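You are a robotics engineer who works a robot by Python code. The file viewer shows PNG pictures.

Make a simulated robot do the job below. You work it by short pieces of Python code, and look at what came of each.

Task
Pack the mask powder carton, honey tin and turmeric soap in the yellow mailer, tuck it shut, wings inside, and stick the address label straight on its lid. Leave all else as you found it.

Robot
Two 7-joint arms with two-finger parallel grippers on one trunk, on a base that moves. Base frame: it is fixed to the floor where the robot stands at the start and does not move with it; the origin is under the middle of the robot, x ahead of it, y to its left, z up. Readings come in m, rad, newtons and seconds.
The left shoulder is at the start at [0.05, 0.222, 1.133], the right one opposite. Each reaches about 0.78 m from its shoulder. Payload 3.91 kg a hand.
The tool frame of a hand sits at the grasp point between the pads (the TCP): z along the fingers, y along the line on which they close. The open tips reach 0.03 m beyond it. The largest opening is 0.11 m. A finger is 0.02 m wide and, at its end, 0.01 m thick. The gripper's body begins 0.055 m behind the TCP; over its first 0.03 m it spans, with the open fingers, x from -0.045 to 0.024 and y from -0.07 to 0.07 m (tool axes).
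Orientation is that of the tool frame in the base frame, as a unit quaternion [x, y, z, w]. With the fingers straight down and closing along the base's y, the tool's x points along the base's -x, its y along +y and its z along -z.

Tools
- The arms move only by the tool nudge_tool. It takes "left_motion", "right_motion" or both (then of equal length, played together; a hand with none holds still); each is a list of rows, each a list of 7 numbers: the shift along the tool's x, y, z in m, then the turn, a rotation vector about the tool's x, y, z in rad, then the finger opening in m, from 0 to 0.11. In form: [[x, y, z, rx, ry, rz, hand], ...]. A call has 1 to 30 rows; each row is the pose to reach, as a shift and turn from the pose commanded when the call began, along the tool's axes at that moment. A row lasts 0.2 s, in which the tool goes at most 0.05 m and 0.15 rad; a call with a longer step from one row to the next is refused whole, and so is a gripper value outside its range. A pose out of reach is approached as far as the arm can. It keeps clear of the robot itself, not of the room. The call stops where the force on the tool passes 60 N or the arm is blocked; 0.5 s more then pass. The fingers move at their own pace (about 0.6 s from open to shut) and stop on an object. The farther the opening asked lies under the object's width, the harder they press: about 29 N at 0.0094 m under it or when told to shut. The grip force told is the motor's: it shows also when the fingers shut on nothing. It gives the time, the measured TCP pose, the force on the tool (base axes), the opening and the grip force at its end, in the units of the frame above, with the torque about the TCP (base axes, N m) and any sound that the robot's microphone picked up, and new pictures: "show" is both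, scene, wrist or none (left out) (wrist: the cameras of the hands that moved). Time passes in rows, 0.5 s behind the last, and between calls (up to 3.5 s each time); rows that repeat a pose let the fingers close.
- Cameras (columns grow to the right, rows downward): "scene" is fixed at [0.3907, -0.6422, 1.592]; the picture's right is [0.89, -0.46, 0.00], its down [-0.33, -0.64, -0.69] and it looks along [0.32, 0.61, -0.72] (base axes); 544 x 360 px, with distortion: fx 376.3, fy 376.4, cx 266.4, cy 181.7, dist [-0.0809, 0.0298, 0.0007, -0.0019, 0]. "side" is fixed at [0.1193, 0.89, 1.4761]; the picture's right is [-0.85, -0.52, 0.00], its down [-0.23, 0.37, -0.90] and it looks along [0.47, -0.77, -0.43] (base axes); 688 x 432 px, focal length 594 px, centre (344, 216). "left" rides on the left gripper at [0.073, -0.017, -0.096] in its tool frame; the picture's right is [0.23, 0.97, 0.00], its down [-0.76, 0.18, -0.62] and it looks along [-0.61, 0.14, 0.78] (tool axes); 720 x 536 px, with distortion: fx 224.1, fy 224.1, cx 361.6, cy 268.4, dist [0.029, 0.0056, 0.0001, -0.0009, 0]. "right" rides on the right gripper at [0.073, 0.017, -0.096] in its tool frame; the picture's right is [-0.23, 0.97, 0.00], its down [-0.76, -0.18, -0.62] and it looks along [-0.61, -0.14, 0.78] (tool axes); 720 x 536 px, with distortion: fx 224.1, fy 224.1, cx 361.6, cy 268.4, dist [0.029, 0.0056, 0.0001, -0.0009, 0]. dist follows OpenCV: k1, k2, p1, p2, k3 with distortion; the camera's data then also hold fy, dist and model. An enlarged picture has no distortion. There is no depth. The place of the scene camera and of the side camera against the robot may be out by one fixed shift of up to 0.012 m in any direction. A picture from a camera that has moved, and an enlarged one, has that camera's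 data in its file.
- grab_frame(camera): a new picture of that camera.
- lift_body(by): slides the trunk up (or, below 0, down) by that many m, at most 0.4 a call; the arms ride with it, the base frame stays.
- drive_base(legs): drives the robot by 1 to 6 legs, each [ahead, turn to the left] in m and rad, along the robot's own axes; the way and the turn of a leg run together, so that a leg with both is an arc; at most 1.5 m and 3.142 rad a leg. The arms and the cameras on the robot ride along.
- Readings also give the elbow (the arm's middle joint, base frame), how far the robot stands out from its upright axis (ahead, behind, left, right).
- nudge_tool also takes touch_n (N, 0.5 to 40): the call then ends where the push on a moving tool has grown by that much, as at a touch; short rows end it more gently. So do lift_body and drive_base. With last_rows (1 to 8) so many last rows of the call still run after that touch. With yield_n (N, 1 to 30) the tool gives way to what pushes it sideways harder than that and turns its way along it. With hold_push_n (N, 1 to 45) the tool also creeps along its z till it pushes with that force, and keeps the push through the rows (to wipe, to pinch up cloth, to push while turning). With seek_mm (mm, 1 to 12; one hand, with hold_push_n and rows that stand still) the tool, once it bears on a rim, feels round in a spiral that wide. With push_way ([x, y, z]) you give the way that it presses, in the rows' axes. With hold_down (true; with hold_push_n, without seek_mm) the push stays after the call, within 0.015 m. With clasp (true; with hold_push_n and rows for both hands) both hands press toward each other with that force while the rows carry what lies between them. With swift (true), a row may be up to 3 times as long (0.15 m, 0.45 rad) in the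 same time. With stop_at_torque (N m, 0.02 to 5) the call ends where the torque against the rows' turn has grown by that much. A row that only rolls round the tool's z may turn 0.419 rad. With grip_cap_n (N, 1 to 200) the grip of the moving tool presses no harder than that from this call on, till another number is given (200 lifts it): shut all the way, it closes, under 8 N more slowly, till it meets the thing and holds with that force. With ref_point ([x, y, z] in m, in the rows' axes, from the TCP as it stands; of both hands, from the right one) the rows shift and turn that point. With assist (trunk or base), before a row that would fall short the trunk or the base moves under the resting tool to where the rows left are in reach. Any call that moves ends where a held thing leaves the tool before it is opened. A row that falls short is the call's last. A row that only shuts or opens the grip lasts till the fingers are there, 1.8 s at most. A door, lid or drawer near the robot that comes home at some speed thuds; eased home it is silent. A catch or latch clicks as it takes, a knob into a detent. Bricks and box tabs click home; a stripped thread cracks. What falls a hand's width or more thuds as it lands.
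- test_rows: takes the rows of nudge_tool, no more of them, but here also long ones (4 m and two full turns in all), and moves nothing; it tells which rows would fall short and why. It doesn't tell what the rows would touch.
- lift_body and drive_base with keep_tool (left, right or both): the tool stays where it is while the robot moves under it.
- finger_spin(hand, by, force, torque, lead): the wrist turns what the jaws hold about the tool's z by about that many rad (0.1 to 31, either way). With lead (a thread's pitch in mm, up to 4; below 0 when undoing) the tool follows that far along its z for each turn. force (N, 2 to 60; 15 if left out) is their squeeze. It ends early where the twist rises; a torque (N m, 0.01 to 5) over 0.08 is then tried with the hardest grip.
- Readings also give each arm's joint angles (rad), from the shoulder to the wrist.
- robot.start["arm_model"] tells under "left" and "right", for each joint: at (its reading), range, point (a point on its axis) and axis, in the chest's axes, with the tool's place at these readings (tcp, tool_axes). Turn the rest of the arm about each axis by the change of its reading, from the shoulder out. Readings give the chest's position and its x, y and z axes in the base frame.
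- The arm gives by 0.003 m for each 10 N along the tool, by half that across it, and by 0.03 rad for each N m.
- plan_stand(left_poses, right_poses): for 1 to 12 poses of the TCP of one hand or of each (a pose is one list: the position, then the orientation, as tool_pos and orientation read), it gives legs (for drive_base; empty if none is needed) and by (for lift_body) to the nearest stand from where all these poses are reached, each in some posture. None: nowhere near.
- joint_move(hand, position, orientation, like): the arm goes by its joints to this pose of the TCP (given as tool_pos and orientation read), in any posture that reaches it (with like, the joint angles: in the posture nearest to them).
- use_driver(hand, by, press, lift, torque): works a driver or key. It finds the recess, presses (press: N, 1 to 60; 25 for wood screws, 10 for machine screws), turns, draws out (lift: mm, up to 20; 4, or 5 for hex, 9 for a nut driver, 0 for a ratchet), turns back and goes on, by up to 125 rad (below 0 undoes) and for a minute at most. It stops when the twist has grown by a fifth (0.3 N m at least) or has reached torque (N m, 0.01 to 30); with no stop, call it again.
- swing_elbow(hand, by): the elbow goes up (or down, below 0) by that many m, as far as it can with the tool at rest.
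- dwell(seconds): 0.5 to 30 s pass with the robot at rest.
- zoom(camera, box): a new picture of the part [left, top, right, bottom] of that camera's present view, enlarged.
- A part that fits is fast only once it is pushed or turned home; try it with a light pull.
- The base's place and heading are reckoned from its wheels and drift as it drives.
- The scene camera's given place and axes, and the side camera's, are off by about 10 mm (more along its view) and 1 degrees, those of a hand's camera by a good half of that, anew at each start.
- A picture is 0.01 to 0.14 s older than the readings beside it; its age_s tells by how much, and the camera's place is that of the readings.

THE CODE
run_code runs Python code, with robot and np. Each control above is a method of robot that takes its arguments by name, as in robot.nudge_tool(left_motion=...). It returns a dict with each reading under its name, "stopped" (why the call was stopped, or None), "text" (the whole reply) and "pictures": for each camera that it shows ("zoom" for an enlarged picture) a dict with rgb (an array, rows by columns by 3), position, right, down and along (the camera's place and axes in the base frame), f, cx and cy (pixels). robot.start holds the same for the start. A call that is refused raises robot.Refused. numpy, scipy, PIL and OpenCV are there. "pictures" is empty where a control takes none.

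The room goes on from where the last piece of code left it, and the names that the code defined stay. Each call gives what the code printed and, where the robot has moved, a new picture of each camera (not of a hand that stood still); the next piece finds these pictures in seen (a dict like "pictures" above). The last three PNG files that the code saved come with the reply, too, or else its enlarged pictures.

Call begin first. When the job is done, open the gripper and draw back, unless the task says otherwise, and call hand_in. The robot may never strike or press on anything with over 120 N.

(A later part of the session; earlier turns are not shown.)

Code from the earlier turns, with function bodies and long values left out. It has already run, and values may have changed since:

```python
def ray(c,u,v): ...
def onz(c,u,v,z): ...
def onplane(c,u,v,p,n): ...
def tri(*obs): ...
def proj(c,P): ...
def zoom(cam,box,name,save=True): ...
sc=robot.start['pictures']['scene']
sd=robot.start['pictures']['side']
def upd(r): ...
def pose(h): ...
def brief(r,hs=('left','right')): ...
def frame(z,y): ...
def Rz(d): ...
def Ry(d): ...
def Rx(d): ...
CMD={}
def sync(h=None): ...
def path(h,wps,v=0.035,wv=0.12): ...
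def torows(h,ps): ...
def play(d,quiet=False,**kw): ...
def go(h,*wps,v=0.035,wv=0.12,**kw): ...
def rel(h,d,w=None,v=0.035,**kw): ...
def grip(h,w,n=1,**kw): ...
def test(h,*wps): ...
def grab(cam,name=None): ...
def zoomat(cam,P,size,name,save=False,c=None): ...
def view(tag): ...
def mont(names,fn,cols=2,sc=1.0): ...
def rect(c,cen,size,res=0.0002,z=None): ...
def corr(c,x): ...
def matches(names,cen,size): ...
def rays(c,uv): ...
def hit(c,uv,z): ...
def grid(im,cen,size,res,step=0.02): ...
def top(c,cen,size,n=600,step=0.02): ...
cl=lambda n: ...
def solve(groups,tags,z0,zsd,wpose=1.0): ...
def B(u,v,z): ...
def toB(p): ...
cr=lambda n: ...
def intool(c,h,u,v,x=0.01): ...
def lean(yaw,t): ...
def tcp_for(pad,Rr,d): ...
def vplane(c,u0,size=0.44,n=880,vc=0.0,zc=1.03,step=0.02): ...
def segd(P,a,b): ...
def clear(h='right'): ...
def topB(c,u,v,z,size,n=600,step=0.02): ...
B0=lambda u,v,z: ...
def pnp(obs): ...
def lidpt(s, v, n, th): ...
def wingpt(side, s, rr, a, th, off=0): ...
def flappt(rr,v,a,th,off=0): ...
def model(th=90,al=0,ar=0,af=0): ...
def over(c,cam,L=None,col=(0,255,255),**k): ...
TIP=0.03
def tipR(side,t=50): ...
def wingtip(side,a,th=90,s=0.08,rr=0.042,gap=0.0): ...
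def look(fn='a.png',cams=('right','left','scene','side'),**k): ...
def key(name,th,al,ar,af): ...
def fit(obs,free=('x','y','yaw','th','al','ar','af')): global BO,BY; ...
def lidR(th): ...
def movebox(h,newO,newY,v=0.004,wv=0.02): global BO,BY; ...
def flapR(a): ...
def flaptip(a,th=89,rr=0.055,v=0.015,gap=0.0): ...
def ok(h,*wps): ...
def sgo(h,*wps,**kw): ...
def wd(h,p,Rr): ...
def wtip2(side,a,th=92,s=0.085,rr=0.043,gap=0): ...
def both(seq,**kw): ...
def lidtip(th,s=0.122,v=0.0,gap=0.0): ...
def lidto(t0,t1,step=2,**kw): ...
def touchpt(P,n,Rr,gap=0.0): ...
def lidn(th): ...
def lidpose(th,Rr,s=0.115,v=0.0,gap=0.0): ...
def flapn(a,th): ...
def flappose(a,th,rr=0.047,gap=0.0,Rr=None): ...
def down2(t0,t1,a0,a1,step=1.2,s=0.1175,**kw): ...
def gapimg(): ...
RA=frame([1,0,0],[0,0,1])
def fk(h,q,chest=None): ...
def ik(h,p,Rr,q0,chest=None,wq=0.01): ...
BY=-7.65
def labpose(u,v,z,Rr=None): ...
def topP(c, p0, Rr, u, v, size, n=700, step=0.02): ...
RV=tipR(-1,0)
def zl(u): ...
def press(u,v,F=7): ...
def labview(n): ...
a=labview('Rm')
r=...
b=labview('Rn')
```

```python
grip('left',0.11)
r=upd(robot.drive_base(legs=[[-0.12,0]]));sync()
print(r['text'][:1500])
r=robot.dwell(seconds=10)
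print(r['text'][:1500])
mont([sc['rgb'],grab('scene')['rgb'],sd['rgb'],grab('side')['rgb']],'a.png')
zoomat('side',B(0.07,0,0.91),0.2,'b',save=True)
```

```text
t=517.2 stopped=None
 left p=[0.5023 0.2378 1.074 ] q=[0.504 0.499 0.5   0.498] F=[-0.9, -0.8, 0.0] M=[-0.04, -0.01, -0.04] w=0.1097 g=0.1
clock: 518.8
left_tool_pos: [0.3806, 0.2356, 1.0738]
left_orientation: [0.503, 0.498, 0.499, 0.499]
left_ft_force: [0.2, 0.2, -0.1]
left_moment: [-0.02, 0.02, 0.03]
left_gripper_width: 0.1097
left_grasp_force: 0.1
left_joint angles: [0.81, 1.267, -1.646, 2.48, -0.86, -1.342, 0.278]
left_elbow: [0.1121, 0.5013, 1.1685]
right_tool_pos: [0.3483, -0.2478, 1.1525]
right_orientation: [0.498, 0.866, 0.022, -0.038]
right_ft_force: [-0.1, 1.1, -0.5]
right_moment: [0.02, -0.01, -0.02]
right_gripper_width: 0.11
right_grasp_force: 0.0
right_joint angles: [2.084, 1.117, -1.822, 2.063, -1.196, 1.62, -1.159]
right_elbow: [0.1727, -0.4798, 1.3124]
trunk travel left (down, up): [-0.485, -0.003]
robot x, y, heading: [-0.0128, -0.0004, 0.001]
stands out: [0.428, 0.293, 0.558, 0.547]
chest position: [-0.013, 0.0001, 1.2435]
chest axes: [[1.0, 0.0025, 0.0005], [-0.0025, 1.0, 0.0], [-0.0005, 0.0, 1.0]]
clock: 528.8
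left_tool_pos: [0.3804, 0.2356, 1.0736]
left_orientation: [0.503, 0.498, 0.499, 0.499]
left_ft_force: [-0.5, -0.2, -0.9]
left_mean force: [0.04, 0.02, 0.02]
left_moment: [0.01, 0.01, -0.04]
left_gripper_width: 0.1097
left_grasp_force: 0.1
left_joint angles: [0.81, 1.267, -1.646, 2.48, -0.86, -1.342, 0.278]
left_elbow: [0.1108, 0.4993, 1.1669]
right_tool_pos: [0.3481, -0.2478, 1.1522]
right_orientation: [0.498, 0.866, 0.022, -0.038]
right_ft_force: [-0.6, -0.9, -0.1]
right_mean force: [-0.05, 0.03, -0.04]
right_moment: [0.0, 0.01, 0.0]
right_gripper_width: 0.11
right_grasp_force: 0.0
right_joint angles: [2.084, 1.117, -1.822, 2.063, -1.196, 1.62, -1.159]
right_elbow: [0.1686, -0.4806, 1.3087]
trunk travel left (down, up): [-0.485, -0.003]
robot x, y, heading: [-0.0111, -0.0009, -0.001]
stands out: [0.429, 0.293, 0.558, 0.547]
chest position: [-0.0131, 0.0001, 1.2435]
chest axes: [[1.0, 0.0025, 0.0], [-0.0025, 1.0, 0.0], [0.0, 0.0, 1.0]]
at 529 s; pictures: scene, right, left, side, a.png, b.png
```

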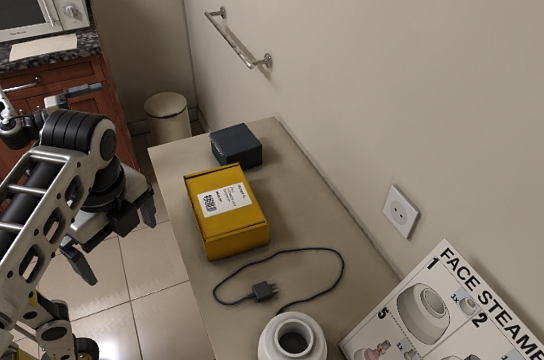

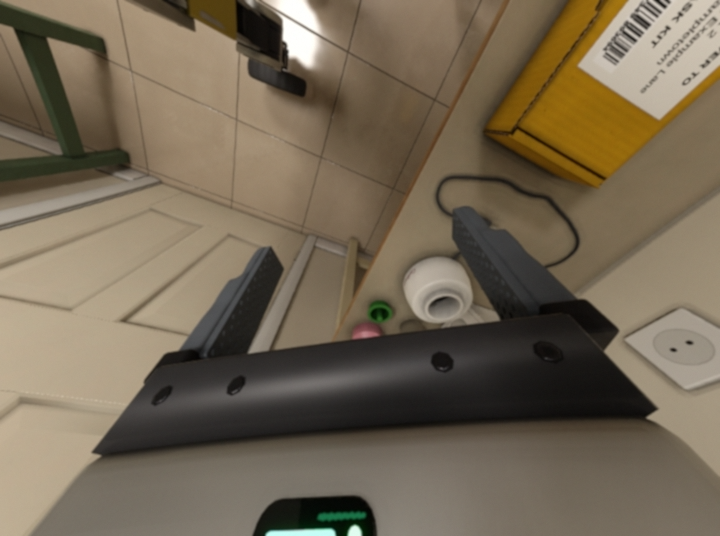

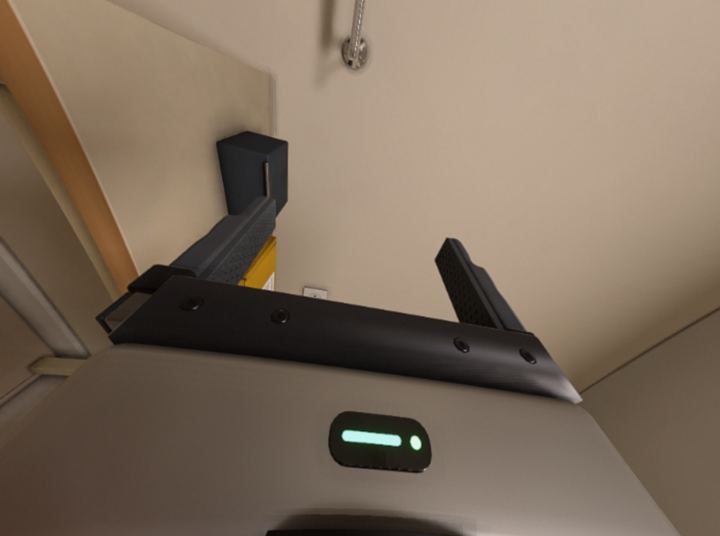

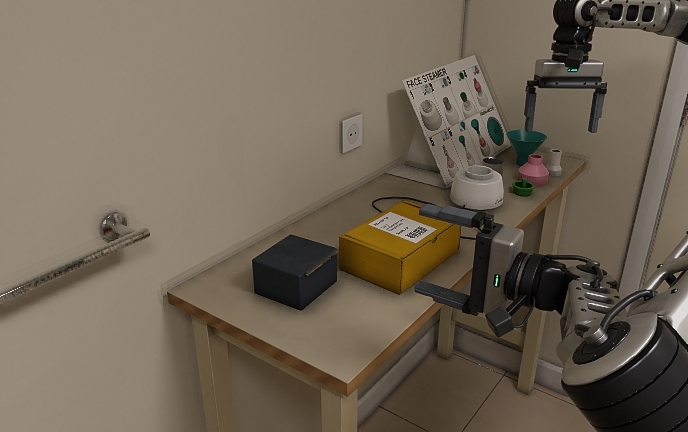

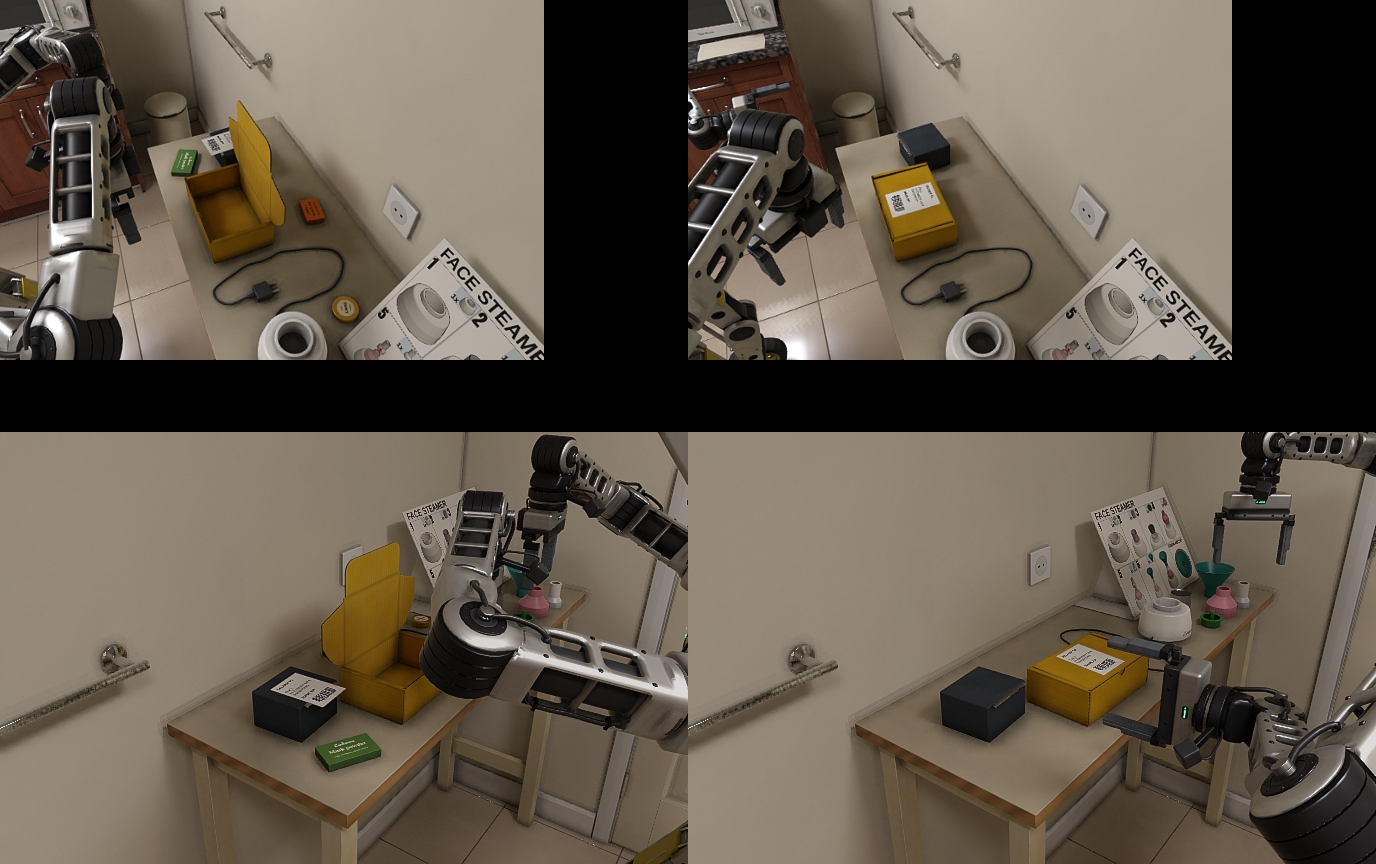

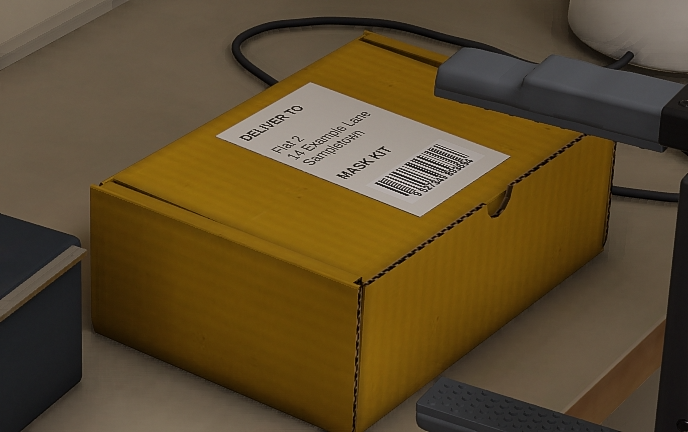

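Request:
hand_in()

```text
Handed in.
```

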